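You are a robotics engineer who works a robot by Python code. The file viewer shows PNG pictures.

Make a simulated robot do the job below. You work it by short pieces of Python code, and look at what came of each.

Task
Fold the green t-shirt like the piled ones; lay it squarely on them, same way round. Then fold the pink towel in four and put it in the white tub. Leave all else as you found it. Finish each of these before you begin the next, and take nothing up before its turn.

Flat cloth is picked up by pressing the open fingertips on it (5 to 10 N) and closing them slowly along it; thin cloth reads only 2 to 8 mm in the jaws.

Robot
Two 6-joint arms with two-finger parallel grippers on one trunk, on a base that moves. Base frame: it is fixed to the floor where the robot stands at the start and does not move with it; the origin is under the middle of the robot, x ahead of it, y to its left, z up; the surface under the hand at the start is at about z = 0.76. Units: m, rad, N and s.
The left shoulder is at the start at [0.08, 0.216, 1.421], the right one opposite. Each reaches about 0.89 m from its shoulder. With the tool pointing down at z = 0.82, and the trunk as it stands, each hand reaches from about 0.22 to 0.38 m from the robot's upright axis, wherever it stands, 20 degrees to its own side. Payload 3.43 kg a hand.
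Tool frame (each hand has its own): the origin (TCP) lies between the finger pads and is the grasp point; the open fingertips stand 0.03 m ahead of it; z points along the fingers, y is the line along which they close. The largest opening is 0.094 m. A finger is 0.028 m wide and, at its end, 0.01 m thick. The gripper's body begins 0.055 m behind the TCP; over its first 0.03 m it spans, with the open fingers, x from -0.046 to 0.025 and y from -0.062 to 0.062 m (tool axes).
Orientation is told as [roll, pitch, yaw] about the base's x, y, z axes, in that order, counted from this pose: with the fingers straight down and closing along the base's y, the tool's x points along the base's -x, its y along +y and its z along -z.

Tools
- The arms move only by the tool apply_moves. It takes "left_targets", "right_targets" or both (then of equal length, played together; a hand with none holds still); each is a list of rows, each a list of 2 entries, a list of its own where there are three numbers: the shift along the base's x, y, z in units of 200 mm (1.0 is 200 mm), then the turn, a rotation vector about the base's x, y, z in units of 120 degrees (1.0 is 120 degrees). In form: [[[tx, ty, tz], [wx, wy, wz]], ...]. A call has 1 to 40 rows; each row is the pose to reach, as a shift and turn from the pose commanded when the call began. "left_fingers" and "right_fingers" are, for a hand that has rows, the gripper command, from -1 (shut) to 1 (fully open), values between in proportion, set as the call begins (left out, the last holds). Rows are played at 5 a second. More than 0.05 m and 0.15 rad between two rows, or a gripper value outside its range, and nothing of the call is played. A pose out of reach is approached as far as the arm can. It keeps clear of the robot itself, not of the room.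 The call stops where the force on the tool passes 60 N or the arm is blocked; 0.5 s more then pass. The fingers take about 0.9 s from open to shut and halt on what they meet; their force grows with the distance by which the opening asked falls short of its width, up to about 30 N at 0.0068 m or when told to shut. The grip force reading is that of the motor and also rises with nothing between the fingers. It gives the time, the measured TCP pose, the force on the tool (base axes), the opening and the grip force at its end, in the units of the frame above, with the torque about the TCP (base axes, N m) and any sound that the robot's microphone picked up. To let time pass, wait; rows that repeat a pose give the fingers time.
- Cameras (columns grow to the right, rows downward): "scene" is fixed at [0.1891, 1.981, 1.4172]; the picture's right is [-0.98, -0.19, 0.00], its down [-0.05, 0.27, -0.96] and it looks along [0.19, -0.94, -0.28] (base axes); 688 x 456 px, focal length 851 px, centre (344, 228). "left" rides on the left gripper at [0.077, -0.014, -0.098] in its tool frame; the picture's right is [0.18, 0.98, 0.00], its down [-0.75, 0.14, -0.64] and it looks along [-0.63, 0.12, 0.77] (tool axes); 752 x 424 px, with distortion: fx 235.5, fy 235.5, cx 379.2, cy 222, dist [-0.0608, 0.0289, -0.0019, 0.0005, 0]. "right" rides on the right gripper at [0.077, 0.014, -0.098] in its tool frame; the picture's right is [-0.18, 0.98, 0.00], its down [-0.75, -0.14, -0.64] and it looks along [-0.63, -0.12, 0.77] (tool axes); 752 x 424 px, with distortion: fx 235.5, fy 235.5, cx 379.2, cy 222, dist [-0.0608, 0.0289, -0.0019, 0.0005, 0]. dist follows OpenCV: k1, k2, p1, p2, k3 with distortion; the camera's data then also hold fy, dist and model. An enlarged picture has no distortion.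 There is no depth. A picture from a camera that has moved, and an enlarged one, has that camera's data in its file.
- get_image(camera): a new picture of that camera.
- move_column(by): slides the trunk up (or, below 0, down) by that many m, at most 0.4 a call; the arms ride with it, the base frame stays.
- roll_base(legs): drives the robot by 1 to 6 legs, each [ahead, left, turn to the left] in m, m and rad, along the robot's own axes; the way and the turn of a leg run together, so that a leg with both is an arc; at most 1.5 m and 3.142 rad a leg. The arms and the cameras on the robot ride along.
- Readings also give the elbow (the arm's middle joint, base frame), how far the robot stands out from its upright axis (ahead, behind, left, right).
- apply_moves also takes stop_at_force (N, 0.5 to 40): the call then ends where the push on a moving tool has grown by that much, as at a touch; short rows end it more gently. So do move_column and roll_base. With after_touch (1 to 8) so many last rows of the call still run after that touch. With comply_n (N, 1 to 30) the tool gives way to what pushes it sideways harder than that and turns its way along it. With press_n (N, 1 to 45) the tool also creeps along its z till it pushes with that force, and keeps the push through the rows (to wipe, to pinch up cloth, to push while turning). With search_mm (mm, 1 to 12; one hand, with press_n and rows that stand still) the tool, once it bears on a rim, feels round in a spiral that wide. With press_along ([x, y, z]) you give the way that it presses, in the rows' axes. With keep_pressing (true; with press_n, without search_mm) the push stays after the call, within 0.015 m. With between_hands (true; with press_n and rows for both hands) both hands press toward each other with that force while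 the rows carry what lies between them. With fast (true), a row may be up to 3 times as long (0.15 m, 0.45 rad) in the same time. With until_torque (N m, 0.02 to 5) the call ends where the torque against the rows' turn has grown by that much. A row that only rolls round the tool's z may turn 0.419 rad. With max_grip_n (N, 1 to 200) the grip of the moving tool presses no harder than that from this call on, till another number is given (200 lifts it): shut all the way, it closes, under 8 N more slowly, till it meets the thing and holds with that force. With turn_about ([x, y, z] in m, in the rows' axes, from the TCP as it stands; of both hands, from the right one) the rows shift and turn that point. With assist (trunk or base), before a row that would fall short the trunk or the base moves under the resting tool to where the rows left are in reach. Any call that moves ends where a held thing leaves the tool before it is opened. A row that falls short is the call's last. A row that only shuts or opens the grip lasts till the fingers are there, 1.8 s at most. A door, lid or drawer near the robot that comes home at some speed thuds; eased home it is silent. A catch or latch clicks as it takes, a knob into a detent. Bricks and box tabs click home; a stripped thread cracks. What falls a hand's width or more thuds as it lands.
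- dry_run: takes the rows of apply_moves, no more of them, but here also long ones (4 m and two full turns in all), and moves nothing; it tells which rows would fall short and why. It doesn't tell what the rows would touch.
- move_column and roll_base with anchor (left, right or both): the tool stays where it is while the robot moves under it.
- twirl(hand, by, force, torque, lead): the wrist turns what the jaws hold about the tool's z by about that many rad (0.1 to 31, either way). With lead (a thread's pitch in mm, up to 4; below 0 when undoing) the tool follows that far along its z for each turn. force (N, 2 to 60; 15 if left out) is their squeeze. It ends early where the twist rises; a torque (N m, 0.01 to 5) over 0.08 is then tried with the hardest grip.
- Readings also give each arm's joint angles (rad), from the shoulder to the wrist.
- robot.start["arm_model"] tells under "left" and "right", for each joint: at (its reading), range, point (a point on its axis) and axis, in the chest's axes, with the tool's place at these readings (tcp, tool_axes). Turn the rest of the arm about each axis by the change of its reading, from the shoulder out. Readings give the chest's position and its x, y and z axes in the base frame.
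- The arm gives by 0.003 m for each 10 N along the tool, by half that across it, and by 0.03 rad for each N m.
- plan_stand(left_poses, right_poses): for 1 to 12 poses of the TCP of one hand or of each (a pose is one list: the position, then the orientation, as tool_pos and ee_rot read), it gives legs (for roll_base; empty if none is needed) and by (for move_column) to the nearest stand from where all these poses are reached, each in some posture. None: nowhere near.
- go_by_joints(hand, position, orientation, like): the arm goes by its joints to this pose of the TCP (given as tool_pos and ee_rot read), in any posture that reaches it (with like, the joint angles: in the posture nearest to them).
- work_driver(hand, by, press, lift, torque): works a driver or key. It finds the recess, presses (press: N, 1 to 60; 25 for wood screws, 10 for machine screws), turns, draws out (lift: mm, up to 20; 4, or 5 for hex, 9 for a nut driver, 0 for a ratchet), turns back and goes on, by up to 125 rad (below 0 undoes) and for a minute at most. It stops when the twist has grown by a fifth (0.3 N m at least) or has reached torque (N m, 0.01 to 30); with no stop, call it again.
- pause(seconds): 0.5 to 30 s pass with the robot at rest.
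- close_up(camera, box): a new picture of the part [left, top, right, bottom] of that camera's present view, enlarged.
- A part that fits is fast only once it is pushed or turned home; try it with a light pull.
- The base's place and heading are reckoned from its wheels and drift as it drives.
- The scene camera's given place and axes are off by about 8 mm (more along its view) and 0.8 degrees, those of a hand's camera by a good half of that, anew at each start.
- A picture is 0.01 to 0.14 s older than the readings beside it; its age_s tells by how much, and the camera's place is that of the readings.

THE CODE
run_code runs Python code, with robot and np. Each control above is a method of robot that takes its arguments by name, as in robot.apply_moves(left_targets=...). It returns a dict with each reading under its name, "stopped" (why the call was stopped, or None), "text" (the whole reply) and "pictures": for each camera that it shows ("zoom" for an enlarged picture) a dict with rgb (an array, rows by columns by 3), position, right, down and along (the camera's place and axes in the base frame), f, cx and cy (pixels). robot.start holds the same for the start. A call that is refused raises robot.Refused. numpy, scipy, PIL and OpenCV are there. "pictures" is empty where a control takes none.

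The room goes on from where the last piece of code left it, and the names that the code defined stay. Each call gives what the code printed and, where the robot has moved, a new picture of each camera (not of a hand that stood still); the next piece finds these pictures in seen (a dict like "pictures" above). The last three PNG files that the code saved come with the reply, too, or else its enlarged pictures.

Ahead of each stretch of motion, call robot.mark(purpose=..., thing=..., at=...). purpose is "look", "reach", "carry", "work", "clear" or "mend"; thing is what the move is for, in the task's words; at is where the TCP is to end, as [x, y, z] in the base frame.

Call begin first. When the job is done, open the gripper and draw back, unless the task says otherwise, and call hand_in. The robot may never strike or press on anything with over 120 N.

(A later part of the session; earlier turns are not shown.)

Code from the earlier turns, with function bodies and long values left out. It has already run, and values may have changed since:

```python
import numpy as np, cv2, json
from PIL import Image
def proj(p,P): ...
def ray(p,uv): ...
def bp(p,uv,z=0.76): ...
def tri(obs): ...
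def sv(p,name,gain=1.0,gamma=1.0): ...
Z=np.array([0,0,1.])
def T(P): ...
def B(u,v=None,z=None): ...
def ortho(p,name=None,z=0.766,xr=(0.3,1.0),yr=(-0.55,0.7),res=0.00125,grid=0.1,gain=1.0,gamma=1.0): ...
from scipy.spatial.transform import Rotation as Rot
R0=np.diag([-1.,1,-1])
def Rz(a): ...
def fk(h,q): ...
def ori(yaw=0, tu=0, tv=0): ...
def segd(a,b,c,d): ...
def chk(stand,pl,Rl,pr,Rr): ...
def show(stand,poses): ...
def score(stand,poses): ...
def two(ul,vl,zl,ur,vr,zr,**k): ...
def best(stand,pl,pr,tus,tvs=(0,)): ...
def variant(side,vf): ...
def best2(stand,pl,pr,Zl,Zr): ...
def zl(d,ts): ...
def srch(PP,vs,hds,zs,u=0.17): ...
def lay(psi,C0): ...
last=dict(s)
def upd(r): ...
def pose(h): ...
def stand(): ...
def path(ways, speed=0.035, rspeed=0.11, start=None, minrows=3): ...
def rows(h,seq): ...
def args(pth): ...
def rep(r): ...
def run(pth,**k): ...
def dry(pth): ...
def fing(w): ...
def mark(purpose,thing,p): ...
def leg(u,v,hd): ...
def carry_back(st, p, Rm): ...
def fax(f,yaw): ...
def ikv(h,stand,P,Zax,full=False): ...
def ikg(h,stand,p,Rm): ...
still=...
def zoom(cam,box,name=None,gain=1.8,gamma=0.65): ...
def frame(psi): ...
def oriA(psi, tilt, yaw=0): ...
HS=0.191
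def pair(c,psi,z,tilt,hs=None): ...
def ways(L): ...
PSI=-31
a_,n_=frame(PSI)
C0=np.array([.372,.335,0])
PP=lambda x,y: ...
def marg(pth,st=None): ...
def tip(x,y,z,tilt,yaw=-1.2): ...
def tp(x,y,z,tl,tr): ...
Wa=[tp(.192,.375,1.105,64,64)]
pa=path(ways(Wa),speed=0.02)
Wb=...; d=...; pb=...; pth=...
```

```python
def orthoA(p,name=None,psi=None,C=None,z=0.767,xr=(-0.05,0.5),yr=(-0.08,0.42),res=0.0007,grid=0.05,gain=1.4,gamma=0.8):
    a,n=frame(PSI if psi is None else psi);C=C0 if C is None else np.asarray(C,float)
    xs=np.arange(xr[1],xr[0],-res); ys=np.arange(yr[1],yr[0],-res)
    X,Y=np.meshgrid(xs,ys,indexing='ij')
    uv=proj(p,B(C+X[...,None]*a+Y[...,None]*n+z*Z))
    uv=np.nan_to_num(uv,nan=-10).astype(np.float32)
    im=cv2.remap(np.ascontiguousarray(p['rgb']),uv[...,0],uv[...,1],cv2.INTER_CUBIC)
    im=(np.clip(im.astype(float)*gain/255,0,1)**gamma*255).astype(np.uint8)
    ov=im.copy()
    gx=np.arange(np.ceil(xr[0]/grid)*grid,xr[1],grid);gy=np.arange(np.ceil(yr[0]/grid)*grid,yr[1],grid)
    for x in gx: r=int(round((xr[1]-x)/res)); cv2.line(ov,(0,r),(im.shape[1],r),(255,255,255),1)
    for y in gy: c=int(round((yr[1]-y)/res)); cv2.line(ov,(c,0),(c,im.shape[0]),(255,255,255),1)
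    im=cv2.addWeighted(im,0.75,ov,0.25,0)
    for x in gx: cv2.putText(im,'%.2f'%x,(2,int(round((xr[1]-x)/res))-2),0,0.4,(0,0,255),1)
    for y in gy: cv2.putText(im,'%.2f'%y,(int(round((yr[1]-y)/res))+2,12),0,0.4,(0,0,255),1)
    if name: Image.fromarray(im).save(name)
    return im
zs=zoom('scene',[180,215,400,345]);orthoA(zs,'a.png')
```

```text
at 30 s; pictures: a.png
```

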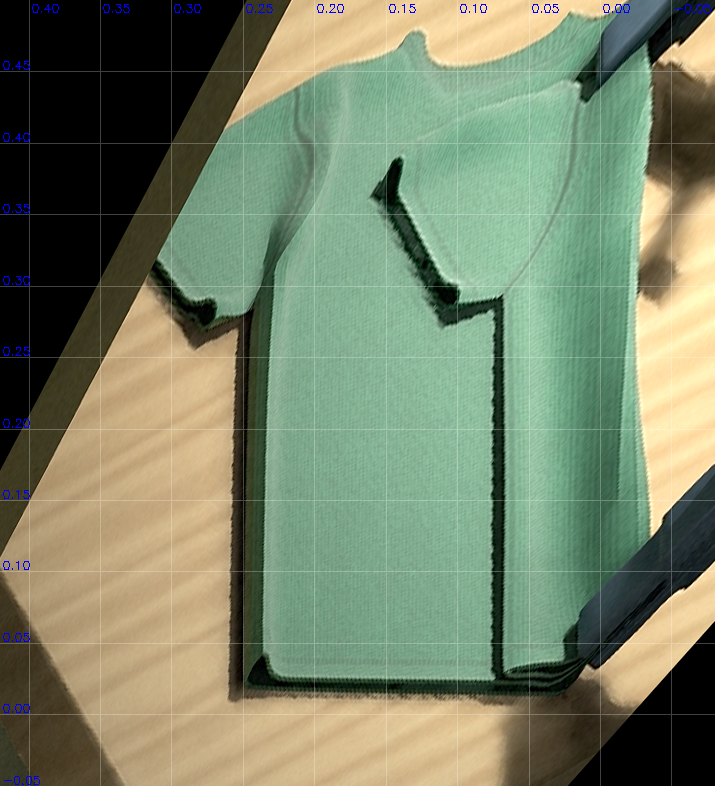

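```python
mark('clear','green t-shirt',pose('right')[0]+0.03*Z)
r=upd(robot.apply_moves(left_targets=still(3),right_targets=still(3),left_fingers=fing(0.035),right_fingers=fing(0.035)));rep(r)
W=[(tip(.019,.045,.805,27,0),tip(.40,.025,.81,35,0)),(tip(.019,.11,.835,36,0),tip(.385,.11,.86,28,0)),(tip(.02,.21,.825,22,0),tip(.335,.27,.86,8,0))]
pth=path(ways(W),speed=0.03);marg(pth);d=dry(pth)
if 'every row' in d['text']:
    mark('reach','green t-shirt',tip(.335,.31,.763,0)[0])
    r=run(pth)
    P4={h:robot.get_image(camera=h)['pictures'][h] for h in ('left','right')}
    orthoA(P4['left'],'a.png');orthoA(P4['right'],'b.png');zoom('scene',[170,160,470,360],'c.png')
```

```text
stopped None t 31.4
left [0.3992 0.3448 0.8026] z-axis [ 0.13  0.22 -0.97] y-axis [0.51 0.82 0.26] F [1.3, 0.9, 0.3] w 0.0353 g 0.1
right [0.7231 0.1405 0.8004] z-axis [ 0.3   0.49 -0.82] y-axis [0.43 0.69 0.58] F [3.6, 2.1, 3.3] w 0.0336 g 0.0
stand [ 0.175  0.173 39.852  1.289]
['left_mean force: [1.32, 0.86, 0.5]', 'right_mean force: [2.32, 1.21, 1.63]', "left joints allow a turn about the tool's z of: [2.618, -3.316]", "right joints allow a turn about the tool's z of: [2.443, -3.491]"]
min L reach 0.251 wp 0.14 | R reach 0.137 wp 0.12 | clear 0.212 at [12  2 12 12  2] of 13
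left hand would fall short: row 2, 3, 4, 5 (row 2: the arm would meet the robot's body; short by 0.012 m and 0.087 rad; another posture of the arm reaches the last pose; with assist the robot looks for a place from which the rows are in reach)
at 31 s; pictures: scene, right, left
```

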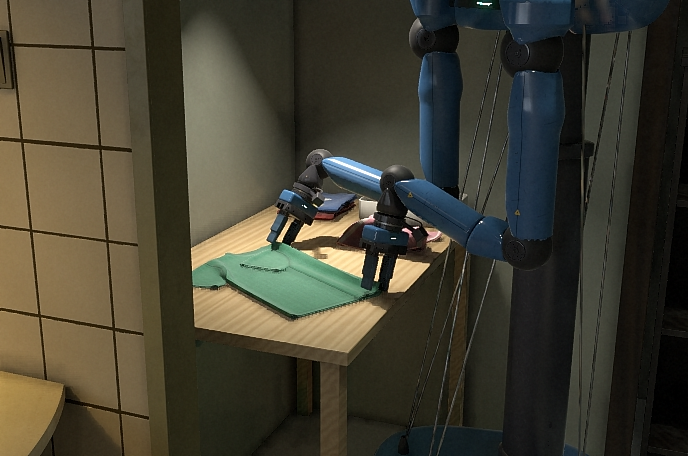

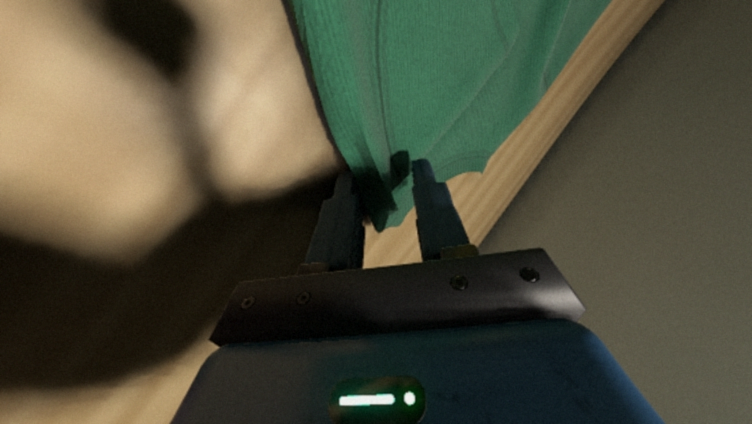

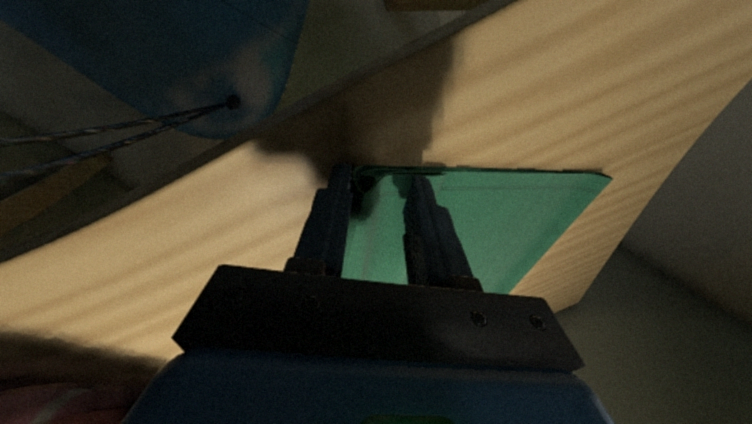

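```python
for t0 in (17,15,13):
    W=[(tip(.019,.036,.80,t0,0),tip(.40,.025,.81,35,0)),(tip(.019,.11,.82,t0+9,0),tip(.385,.11,.86,28,0)),(tip(.02,.21,.825,20,0),tip(.335,.27,.86,8,0))]
    pth=path(ways(W),speed=0.025);marg(pth);d=robot.dry_run(**args(pth));print(d['text'][:150])
    if 'every row' in d['text']: break
if 'every row' in d['text']:
    mark('reach','green t-shirt',tip(.335,.31,.763,0)[0])
    r=run(pth)
    P4={h:robot.get_image(camera=h)['pictures'][h] for h in ('left','right')}
    orthoA(P4['left'],'a.png');orthoA(P4['right'],'b.png');zoom('scene',[170,160,470,360],'c.png')
```

```text
min L reach 0.249 wp 0.09 | R reach 0.137 wp 0.12 | clear 0.238 at [14  2 14 14  1] of 15
every row is in reach
stopped None t 35.0
left [0.4921 0.4953 0.8531] z-axis [ 0.18  0.29 -0.94] y-axis [0.49 0.8  0.35] F [1.9, 1.1, -0.2] w 0.0353 g 0.1
right [0.7949 0.3889 0.8879] z-axis [ 0.07  0.11 -0.99] y-axis [0.52 0.85 0.13] F [0.1, -0.7, -1.1] w 0.0347 g 0.1
stand [ 0.175  0.173 39.852  1.289]
["left joints allow a turn about the tool's z of: [2.094, -3.665]", "right joints allow a turn about the tool's z of: [1.745, -4.189]"]
at 35 s; pictures: scene, right, left, a.png, b.png, c.png
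```

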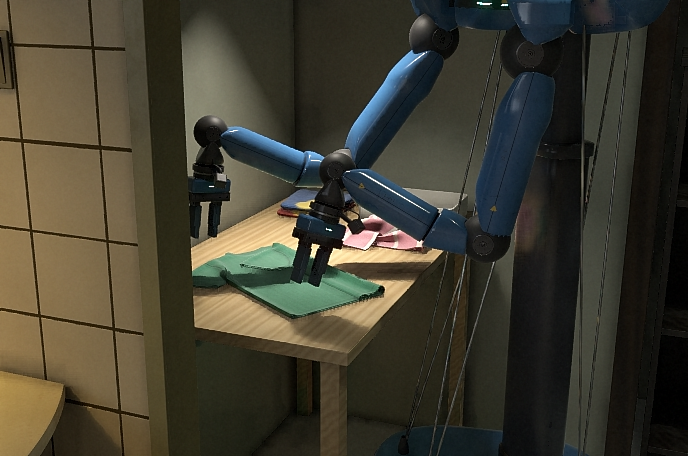

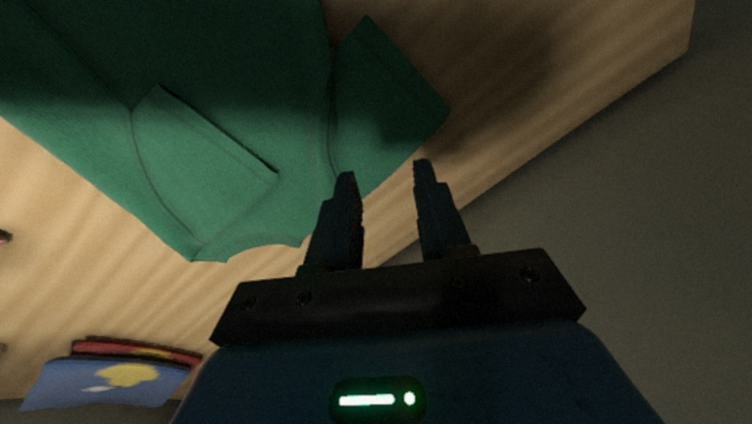

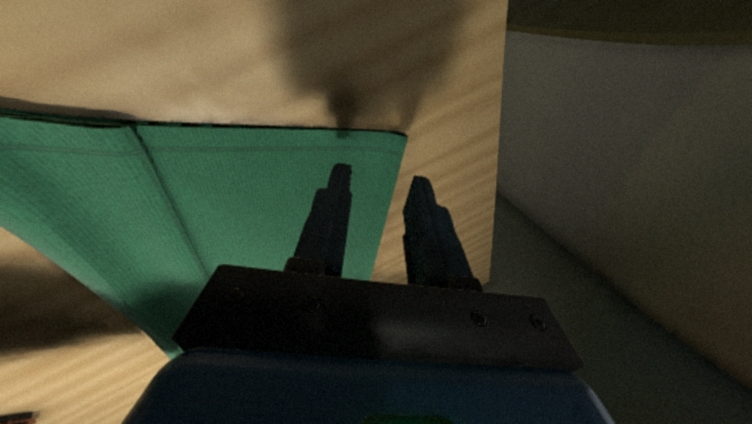

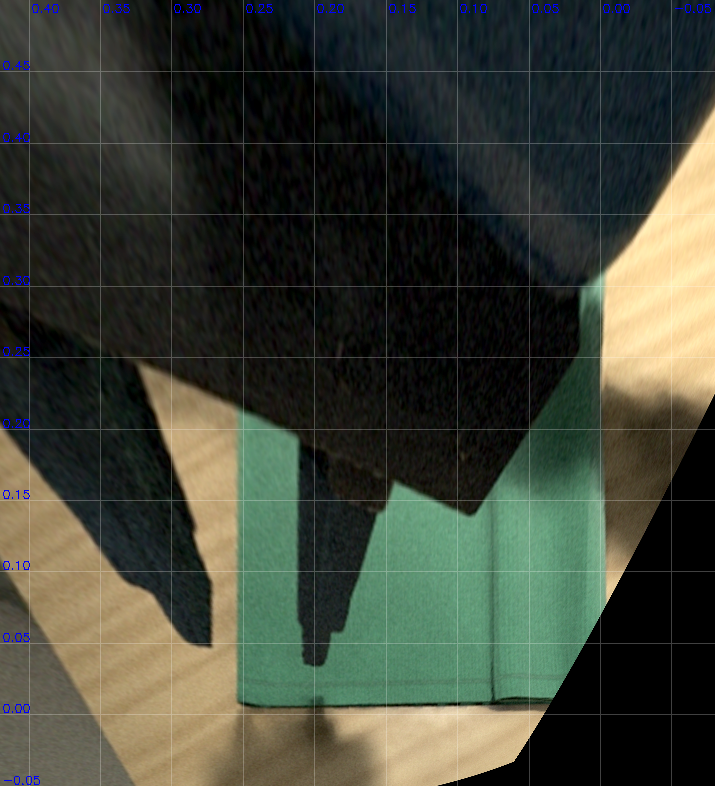

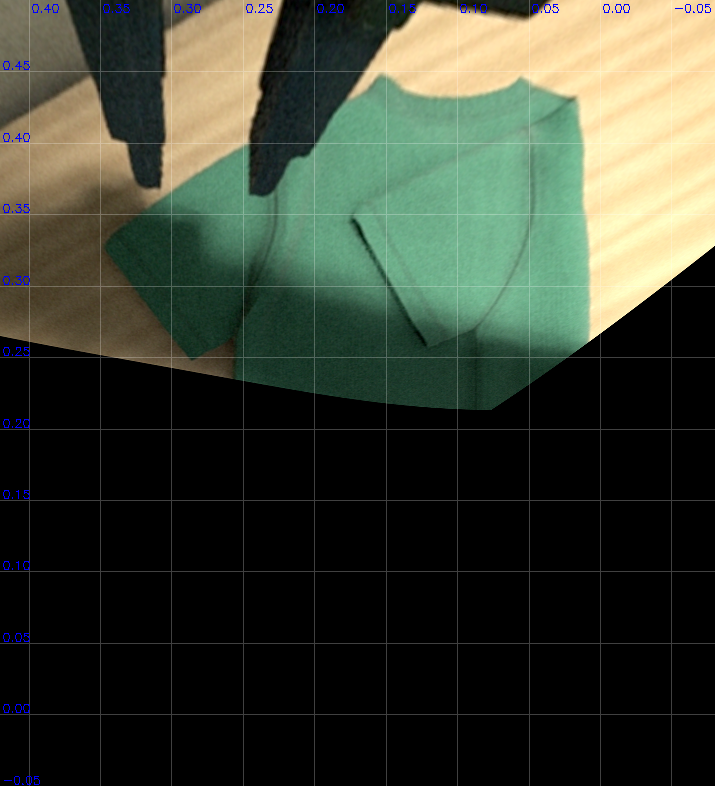

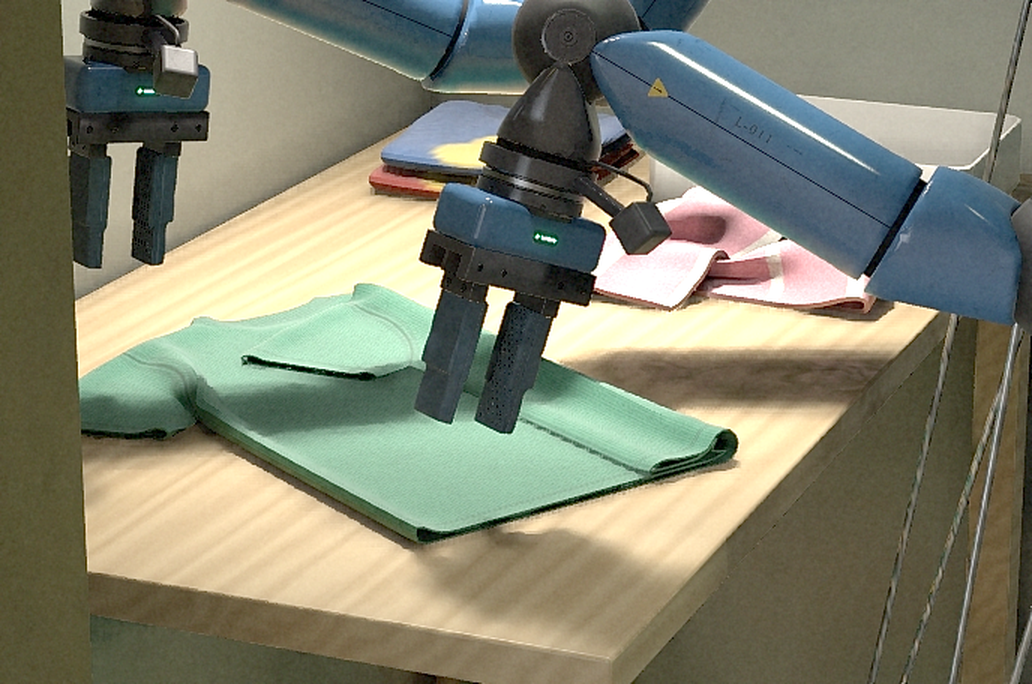

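```python
def pinch(hands,press=7.5,n0=7):
    k={h+'_targets':still(n0) for h in hands}
    r=upd(robot.apply_moves(**k,press_n=press));rep(r)
    low=[h for h in hands if last[h+'_force'][2]<press-2.5]
    if low: r=upd(robot.apply_moves(**{h+'_targets':still(5) for h in low},press_n=press+0.5));rep(r)
    if any(last[h+'_force'][2]<press-3 for h in hands): print('not pressing');return
    r=upd(robot.apply_moves(**{h+'_targets':still(3) for h in hands},**{h+'_fingers':-1 for h in hands},press_n=press,max_grip_n=7));rep(r)
W=[(tip(.022,.24,.79,5,0),tip(.333,.312,.80,1,0)),(tip(.022,.246,.765,0,0),tip(.333,.317,.765,0,0))]
pth=path(ways(W),speed=0.02,rspeed=0.08);marg(pth);d=dry(pth)
if 'every row' in d['text']:
    mark('reach','green t-shirt',W[-1][1][0])
    r=run(pth,left_fingers=fing(0.042),right_fingers=fing(0.042))
    pinch(['left','right'])
    P5={h:robot.get_image(camera=h)['pictures'][h] for h in ('left','right')}
    Image.fromarray(np.hstack([orthoA(P5['left']),orthoA(P5['right'])])).save('a.png');zoom('left',[300,120,480,230],'b.png',3,0.6);zoom('right',[300,110,480,230],'c.png',3,0.6)
```

```text
min L reach 0.154 wp 0.13 | R reach 0.032 wp 0.14 | clear 0.255 at [6 3 6 0 0] of 7
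every row is in reach
stopped None t 36.9
left [0.5183 0.5345 0.7953] z-axis [-0.  0. -1.] y-axis [0.51 0.86 0.  ] F [0.9, 1.5, 1.7] w 0.0423 g 0.1
right [0.8209 0.4352 0.7942] z-axis [ 0.    0.01 -1.  ] y-axis [0.51 0.86 0.  ] F [0.4, -0.7, 0.8] w 0.0417 g 0.1
stand [ 0.175  0.173 39.852  1.289]
["left joints allow a turn about the tool's z of: [2.094, -3.84]", "right joints allow a turn about the tool's z of: [1.745, -4.189]"]
stopped None t 38.5
left [0.5173 0.5339 0.792 ] z-axis [-0. -0. -1.] y-axis [ 0.52  0.86 -0.  ] F [1.9, 1.4, 7.0] w 0.0423 g 0.2
right [0.8209 0.4353 0.7926] z-axis [ 0.    0.01 -1.  ] y-axis [0.51 0.86 0.  ] F [-0.9, -1.2, 6.7] w 0.0417 g 0.2
stand [ 0.175  0.173 39.852  1.289]
['left_mean force: [2.09, 1.47, 4.02]', 'right_mean force: [-0.63, -1.14, 5.94]', "left joints allow a turn about the tool's z of: [2.094, -3.84]", "right joints allow a turn about the tool's z of: [1.745, -4.189]"]
stopped None t 42.5
left [0.5175 0.5338 0.7922] z-axis [ 0.  0. -1.] y-axis [0.51 0.86 0.  ] F [1.9, 2.0, 8.0] w 0.0031 g 11.0
right [0.821  0.4352 0.7925] z-axis [ 0.    0.01 -1.  ] y-axis [0.52 0.86 0.01] F [0.4, 0.7, 7.0] w 0.0039 g 8.1
stand [ 0.175  0.173 39.852  1.289]
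['left_mean force: [1.83, 1.96, 8.04]', 'right_mean force: [0.39, 0.04, 7.11]', "left joints allow a turn about the tool's z of: [2.094, -3.84]", "right joints allow a turn about the tool's z of: [1.745, -4.189]"]
at 43 s; pictures: scene, right, left, a.png, b.png, c.png
```

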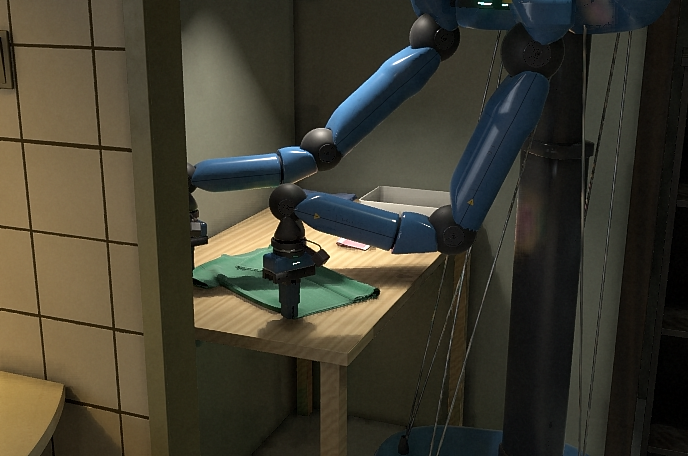

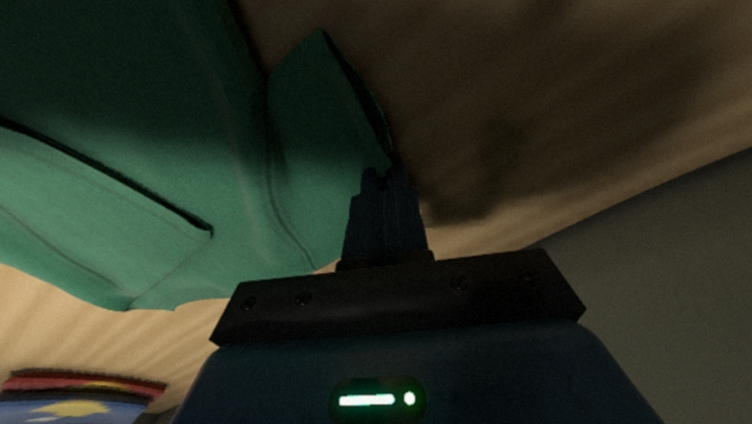

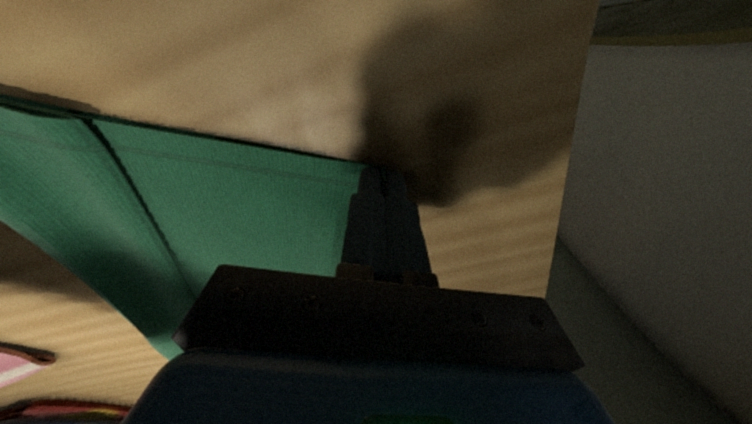

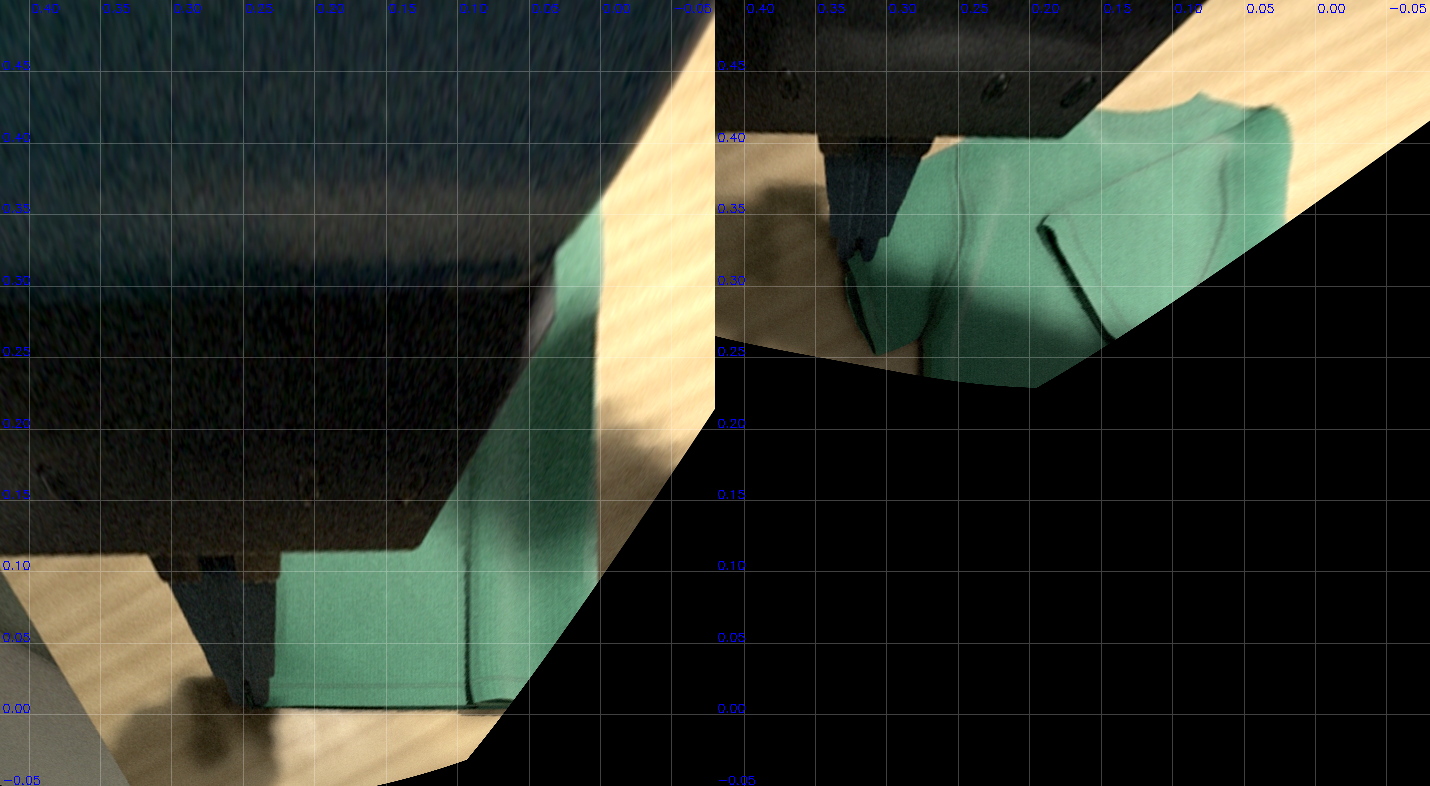

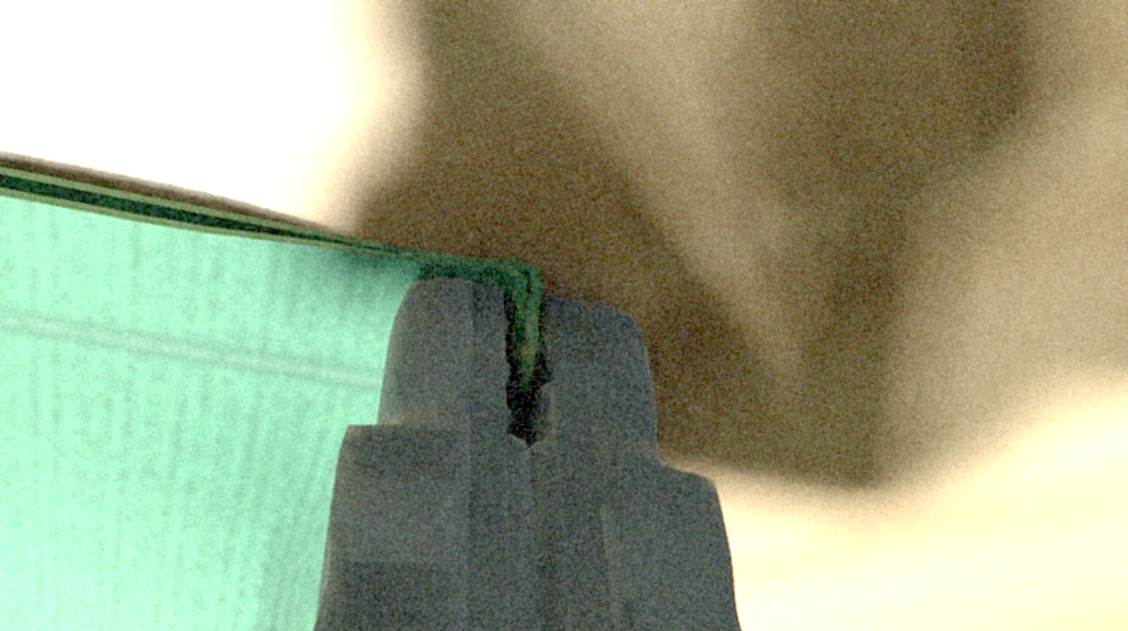

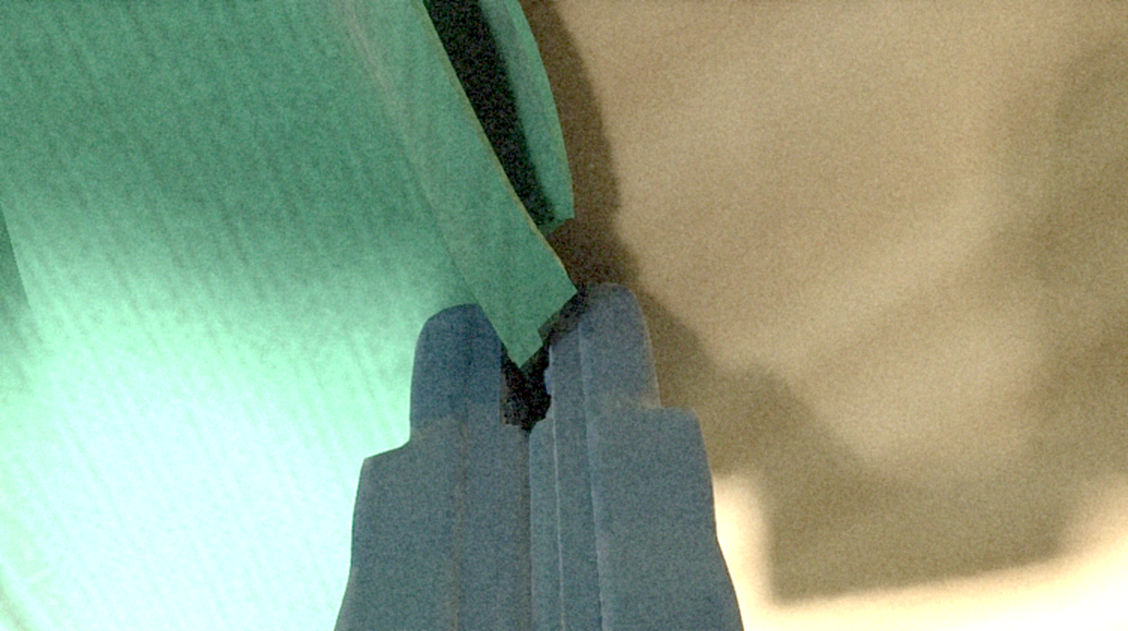

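```python
W=[(tip(.022,.236,.785,7,0),tip(.333,.296,.818,10,0)),(tip(.022,.206,.803,18,0),tip(.333,.216,.862,24,0)),(tip(.022,.176,.798,26,0),tip(.335,.142,.836,36,0)),(tip(.022,.156,.783,30,0),tip(.337,.102,.792,42,0))]
pth=path(ways(W),speed=0.02,rspeed=0.08);marg(pth);d=dry(pth)
if 'every row' in d['text']:
    mark('work','green t-shirt',W[-1][1][0])
    r=run(pth,left_fingers=-1,right_fingers=-1,max_grip_n=25)
    P5={h:robot.get_image(camera=h)['pictures'][h] for h in ('left','right')}
    Image.fromarray(np.hstack([orthoA(P5['left'],z=.775),orthoA(P5['right'],z=.775)])).save('a.png');zs=zoom('scene',[180,215,400,345],'b.png');orthoA(zs,'c.png',z=.775)
```

```text
min L reach 0.159 wp 0.16 | R reach 0.045 wp 0.25 | clear 0.272 at [0 2 0 7 1] of 18
every row is in reach
stopped None t 46.6
left [0.4635 0.4451 0.8062] z-axis [ 0.25  0.42 -0.87] y-axis [0.45 0.75 0.49] F [2.2, 0.0, 0.3] w 0.0025 g 30.5
right [0.7023 0.2313 0.81  ] z-axis [ 0.34  0.57 -0.75] y-axis [0.39 0.64 0.66] F [2.2, -0.3, -0.2] w 0.0031 g 30.3
stand [ 0.175  0.173 39.852  1.289]
["left joints allow a turn about the tool's z of: [2.443, -3.491]", "right joints allow a turn about the tool's z of: [2.269, -3.665]"]
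at 47 s; pictures: scene, right, left, a.png, b.png, c.png
```

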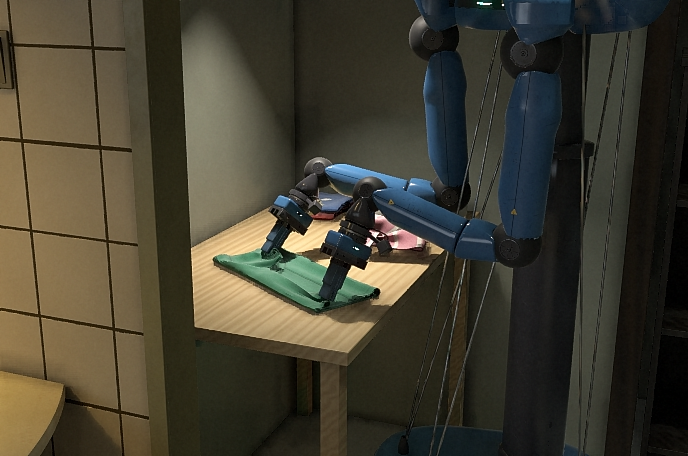

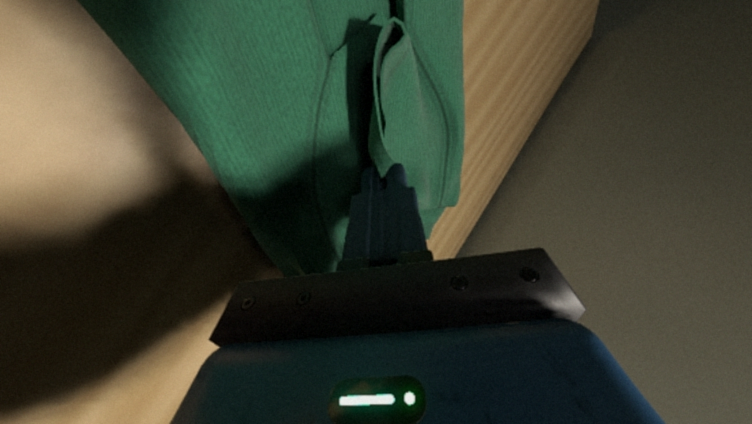

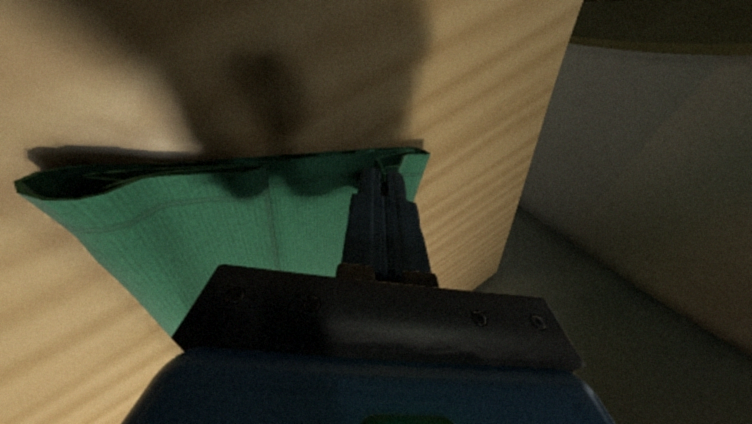

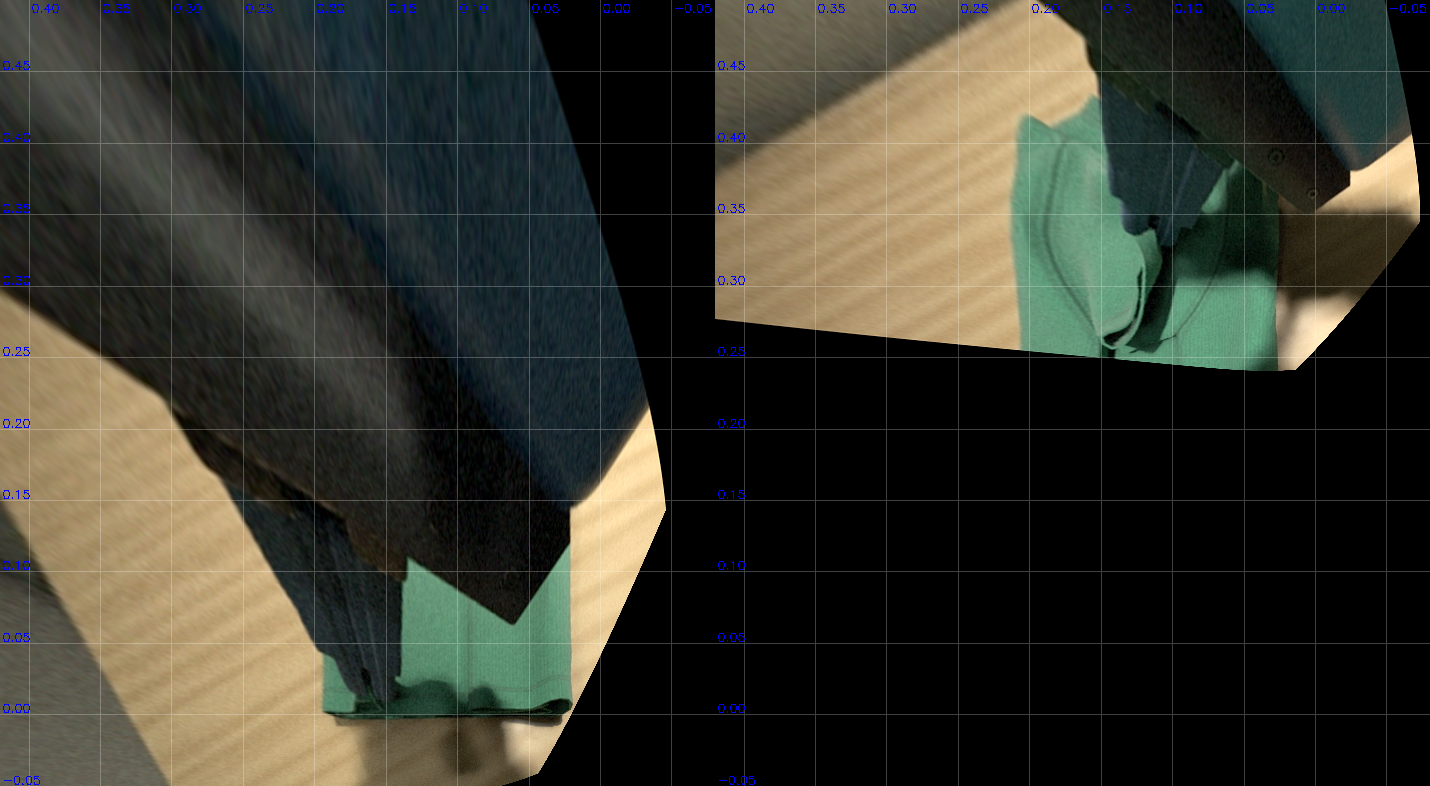

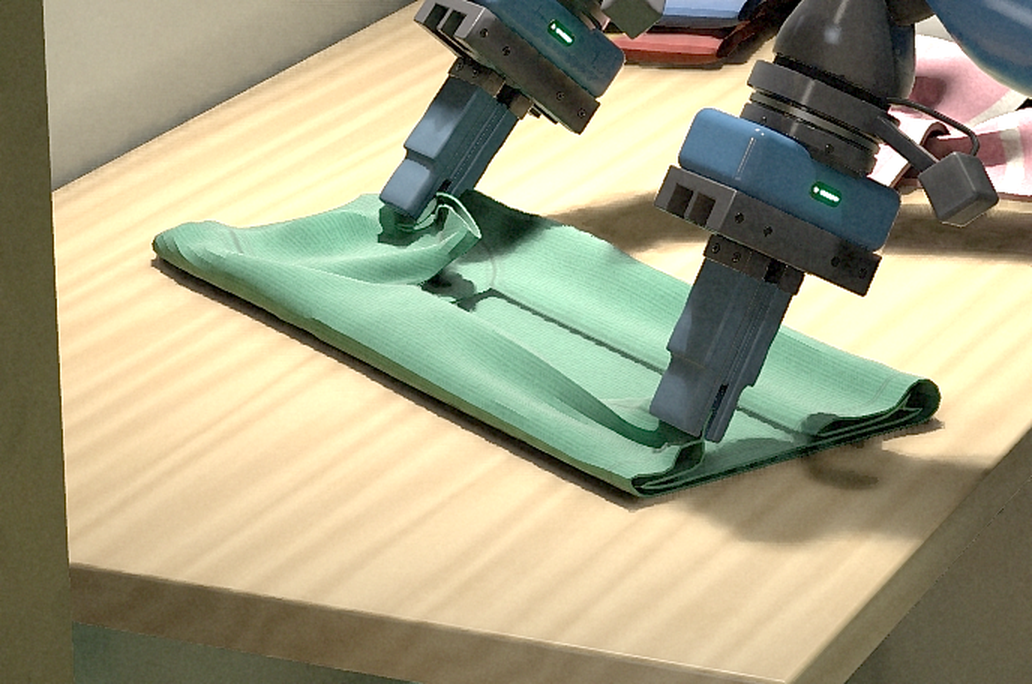

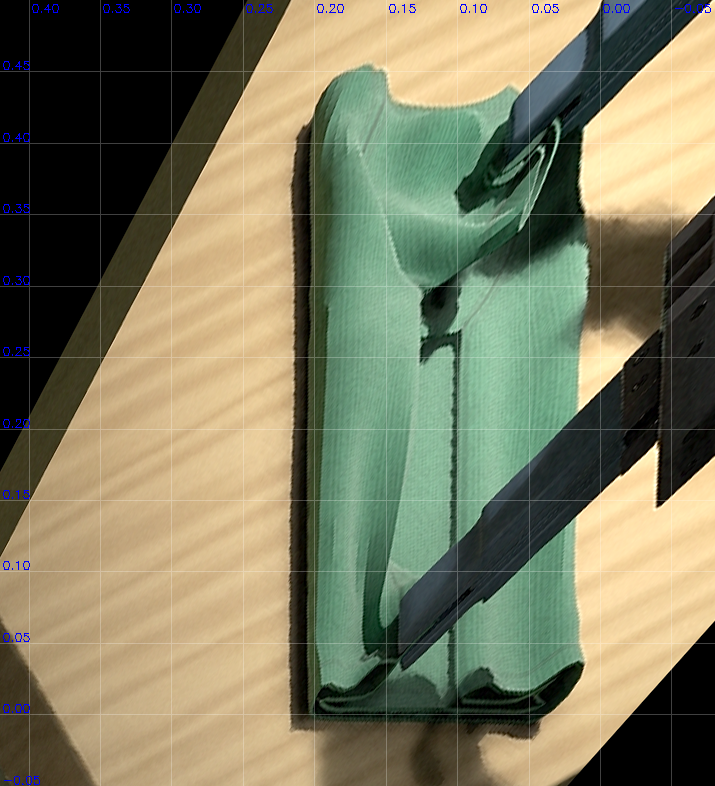

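```python
def oriH(h,out,fw,psi=None):
    # closing along a, camera outward; 'out' leans the wrist outward, 'fw' points the fingers toward +a
    a,n=frame(PSI if psi is None else psi);sg=1 if h=='left' else -1
    base=Rz(np.radians((PSI if psi is None else psi)-90*sg))@R0
    return Rot.from_rotvec(-n*np.radians(fw)).as_matrix()@Rot.from_rotvec(-sg*a*np.radians(out)).as_matrix()@base
def tipH(h,x,y,z,out,fw):
    Rm=oriH(h,out,fw);return (C0+x*a_+y*n_+z*Z-0.03*Rm[:,2],Rm)
print(oriH('left',10,0)[:,0]@n_,oriH('right',10,0)[:,0]@n_,oriH('left',10,0)[:,2]@n_,oriH('right',10,20)[:,2]@n_,oriH('right',10,20)[:,2]@a_)
def PB(ol,orr):
    o=[]
    for nm,x,z,fws in (('G3',.02,.763,[0]),('m1',.09,.87,[0,15,30]),('m',.21,.94,[0,15,30,45]),('m2',.33,.88,[0,15]),('G3e',.39,.795,[0])):
        o.append((nm,tipH('left',x,.174,z,ol,0)[0],tipH('right',x,.046,z,orr,0)[0],np.array([oriH('left',ol,f)[:,2] for f in fws]),np.array([oriH('right',orr,f)[:,2] for f in fws])))
    return o
for ol,orr in ((0,0),(8,8),(0,15),(5,20),(15,15)):
    Q=PB(ol,orr);res=[]
    for u in (0.11,0.14,0.17):
      for v in np.arange(0.16,0.36,0.03):
        if np.hypot(u-.365,v-.575)<0.355: continue
        for hd in range(-35,16,5):
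          for zc in np.arange(1.26,1.40,0.03):
            st=(u,v,np.radians(hd),zc);m=9
            for n,pl_,pr_,Zl,Zr in Q:
                m=min(m,best2(st,pl_,pr_,Zl,Zr)[0])
                if m<0:break
            res.append((m,u,v,hd,zc))
    res.sort(reverse=True);print(ol,orr,np.round(res[:3],2).tolist())
    _,u,v,hd,zc=res[0];print('   ',[(n,np.round(best2((u,v,np.radians(hd),zc),pl_,pr_,Zl,Zr),2).tolist()) for n,pl_,pr_,Zl,Zr in Q])
```

```text
0.9848077530122081 -0.9848077530122081 -0.17364817766693033 0.17364817766693036 0.3368240888334652
0 0 [[0.51, 0.11, 0.31, -15.0, 1.29], [0.47, 0.11, 0.31, -15.0, 1.32], [0.37, 0.14, 0.28, -10.0, 1.38]]
    [('G3', [0.56, 0.0, 0.0]), ('m1', [0.51, 2.0, 2.0]), ('m', [0.84, 3.0, 3.0]), ('m2', [0.93, 1.0, 1.0]), ('G3e', [0.93, 0.0, 0.0])]
8 8 [[1.04, 0.17, 0.25, -5.0, 1.35], [0.95, 0.14, 0.25, -10.0, 1.35], [0.93, 0.17, 0.22, 0.0, 1.35]]
    [('G3', [1.04, 0.0, 0.0]), ('m1', [1.21, 1.0, 0.0]), ('m', [1.21, 2.0, 2.0]), ('m2', [1.21, 1.0, 0.0]), ('G3e', [1.21, 0.0, 0.0])]
0 15 [[1.19, 0.14, 0.28, -10.0, 1.32], [1.19, 0.14, 0.25, -5.0, 1.32], [1.17, 0.14, 0.28, -15.0, 1.35]]
    [('G3', [1.19, 0.0, 0.0]), ('m1', [1.19, 1.0, 0.0]), ('m', [1.19, 2.0, 2.0]), ('m2', [1.19, 1.0, 0.0]), ('G3e', [1.19, 0.0, 0.0])]
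5 20 [[1.15, 0.17, 0.25, 0.0, 1.32], [0.98, 0.14, 0.25, -5.0, 1.32], [0.98, 0.14, 0.25, -10.0, 1.35]]
    [('G3', [1.15, 0.0, 0.0]), ('m1', [1.26, 2.0, 0.0]), ('m', [1.36, 2.0, 2.0]), ('m2', [1.36, 1.0, 0.0]), ('G3e', [1.36, 0.0, 0.0])]
15 15 [[0.8, 0.14, 0.22, -10.0, 1.35], [0.78, 0.17, 0.25, -5.0, 1.35], [0.76, 0.14, 0.28, -10.0, 1.32]]
    [('G3', [0.87, 0.0, 0.0]), ('m1', [0.82, 2.0, 0.0]), ('m', [1.45, 2.0, 1.0]), ('m2', [1.45, 1.0, 0.0]), ('G3e', [0.8, 0.0, 0.0])]
at 47 s; pictures: none, as the robot has not moved
```

```python
mark('clear','green t-shirt',pose('right')[0]+0.07*Z)
W=[(tip(.022,.146,.792,30,0),tip(.337,.088,.806,42,0))]
pth=path(ways(W),minrows=4)
r=run(pth,left_fingers=fing(0.032),right_fingers=fing(0.032))
r=upd(robot.move_column(by=0.055));rep(r)
P6={h:robot.get_image(camera=h)['pictures'][h] for h in ('left','right')}
Image.fromarray(np.hstack([orthoA(P6['left'],z=.775),orthoA(P6['right'],z=.775)])).save('a.png');zs=zoom('scene',[180,215,400,345],'b.png')
```

```text
stopped None t 47.9
left [0.4584 0.4355 0.8179] z-axis [ 0.26  0.43 -0.87] y-axis [0.45 0.74 0.5 ] F [1.3, 1.8, -0.1] w 0.0316 g 0.1
right [0.696  0.2199 0.828 ] z-axis [ 0.34  0.57 -0.74] y-axis [0.38 0.64 0.67] F [1.7, -0.8, -1.2] w 0.0319 g 0.1
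stand [ 0.175  0.173 39.852  1.289]
["left joints allow a turn about the tool's z of: [2.443, -3.491]", "right joints allow a turn about the tool's z of: [2.269, -3.665]"]
stopped None t 49.1
left [0.4585 0.4358 0.8728] z-axis [ 0.26  0.43 -0.87] y-axis [0.45 0.74 0.5 ] F [2.8, 0.7, 1.9] w 0.0316 g 0.1
right [0.6962 0.2199 0.8827] z-axis [ 0.34  0.58 -0.74] y-axis [0.38 0.64 0.67] F [1.3, 0.0, -1.1] w 0.0319 g 0.1
stand [ 0.175  0.173 39.852  1.344]
at 49 s; pictures: scene, right, left, a.png, b.png
```

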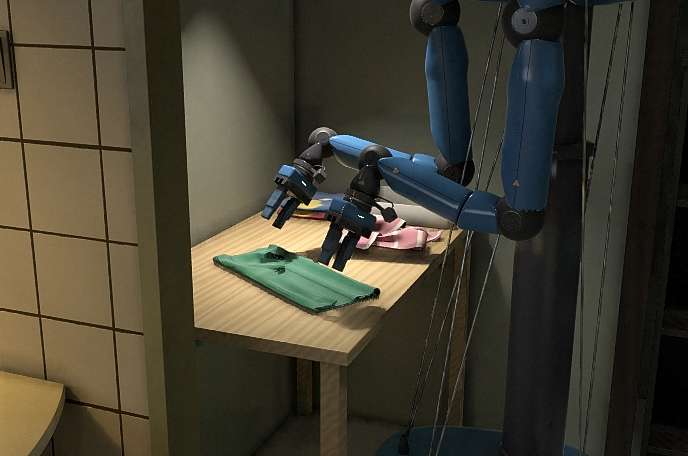

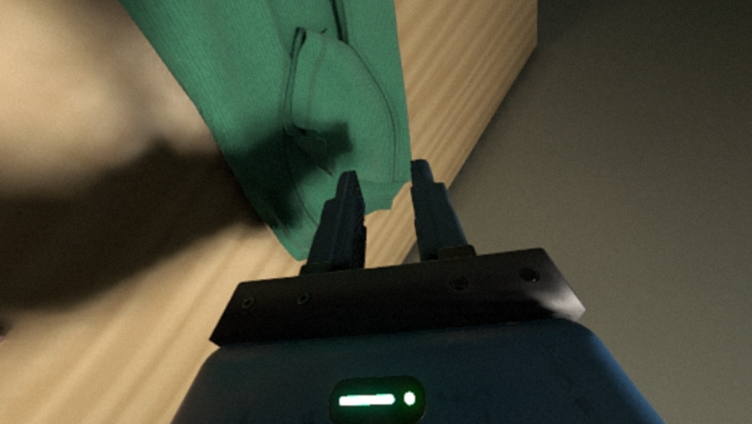

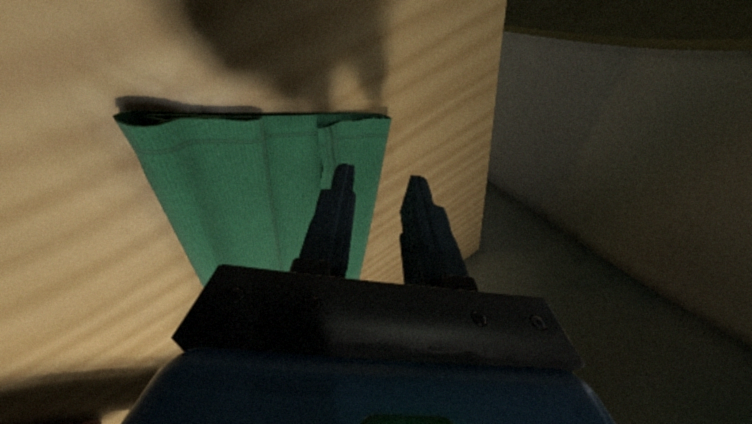

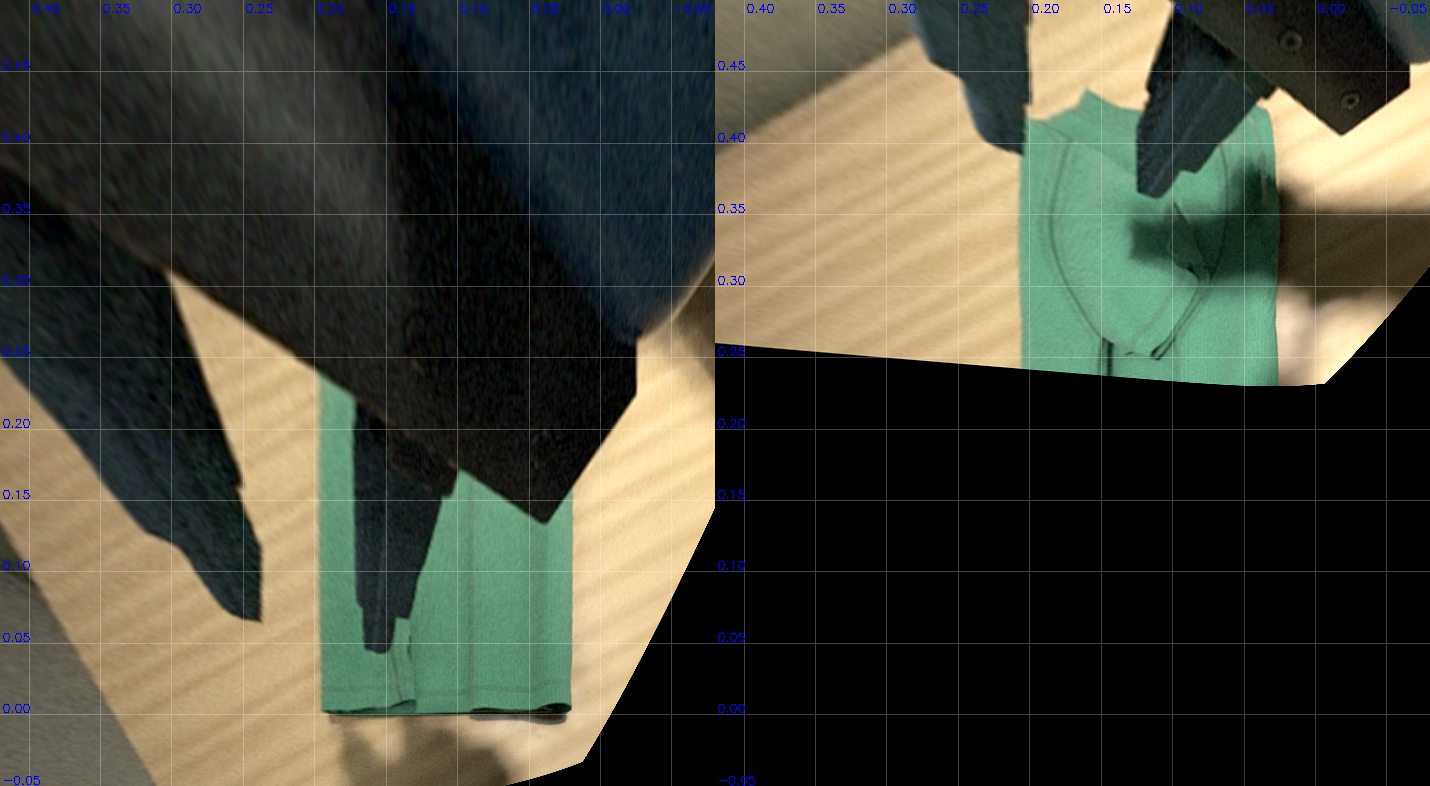

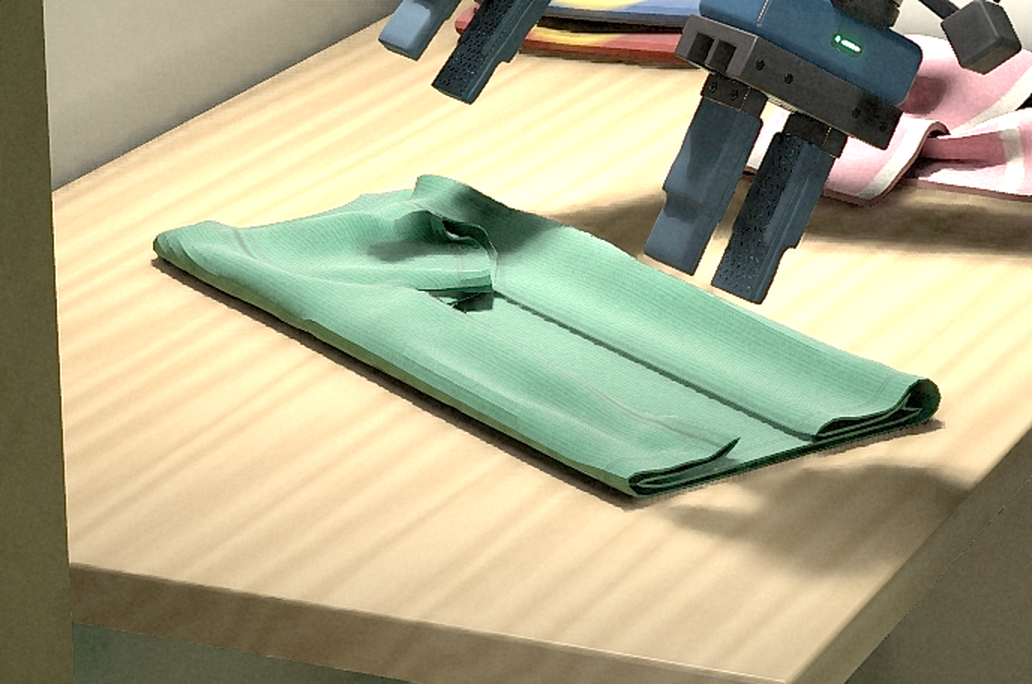

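```python
zoom('right',[250,10,420,230],'a.png',2.5,0.65);zoom('scene',[225,225,340,301],'b.png',1.4,0.8)
```

```text
at 49 s; pictures: a.png, b.png
```

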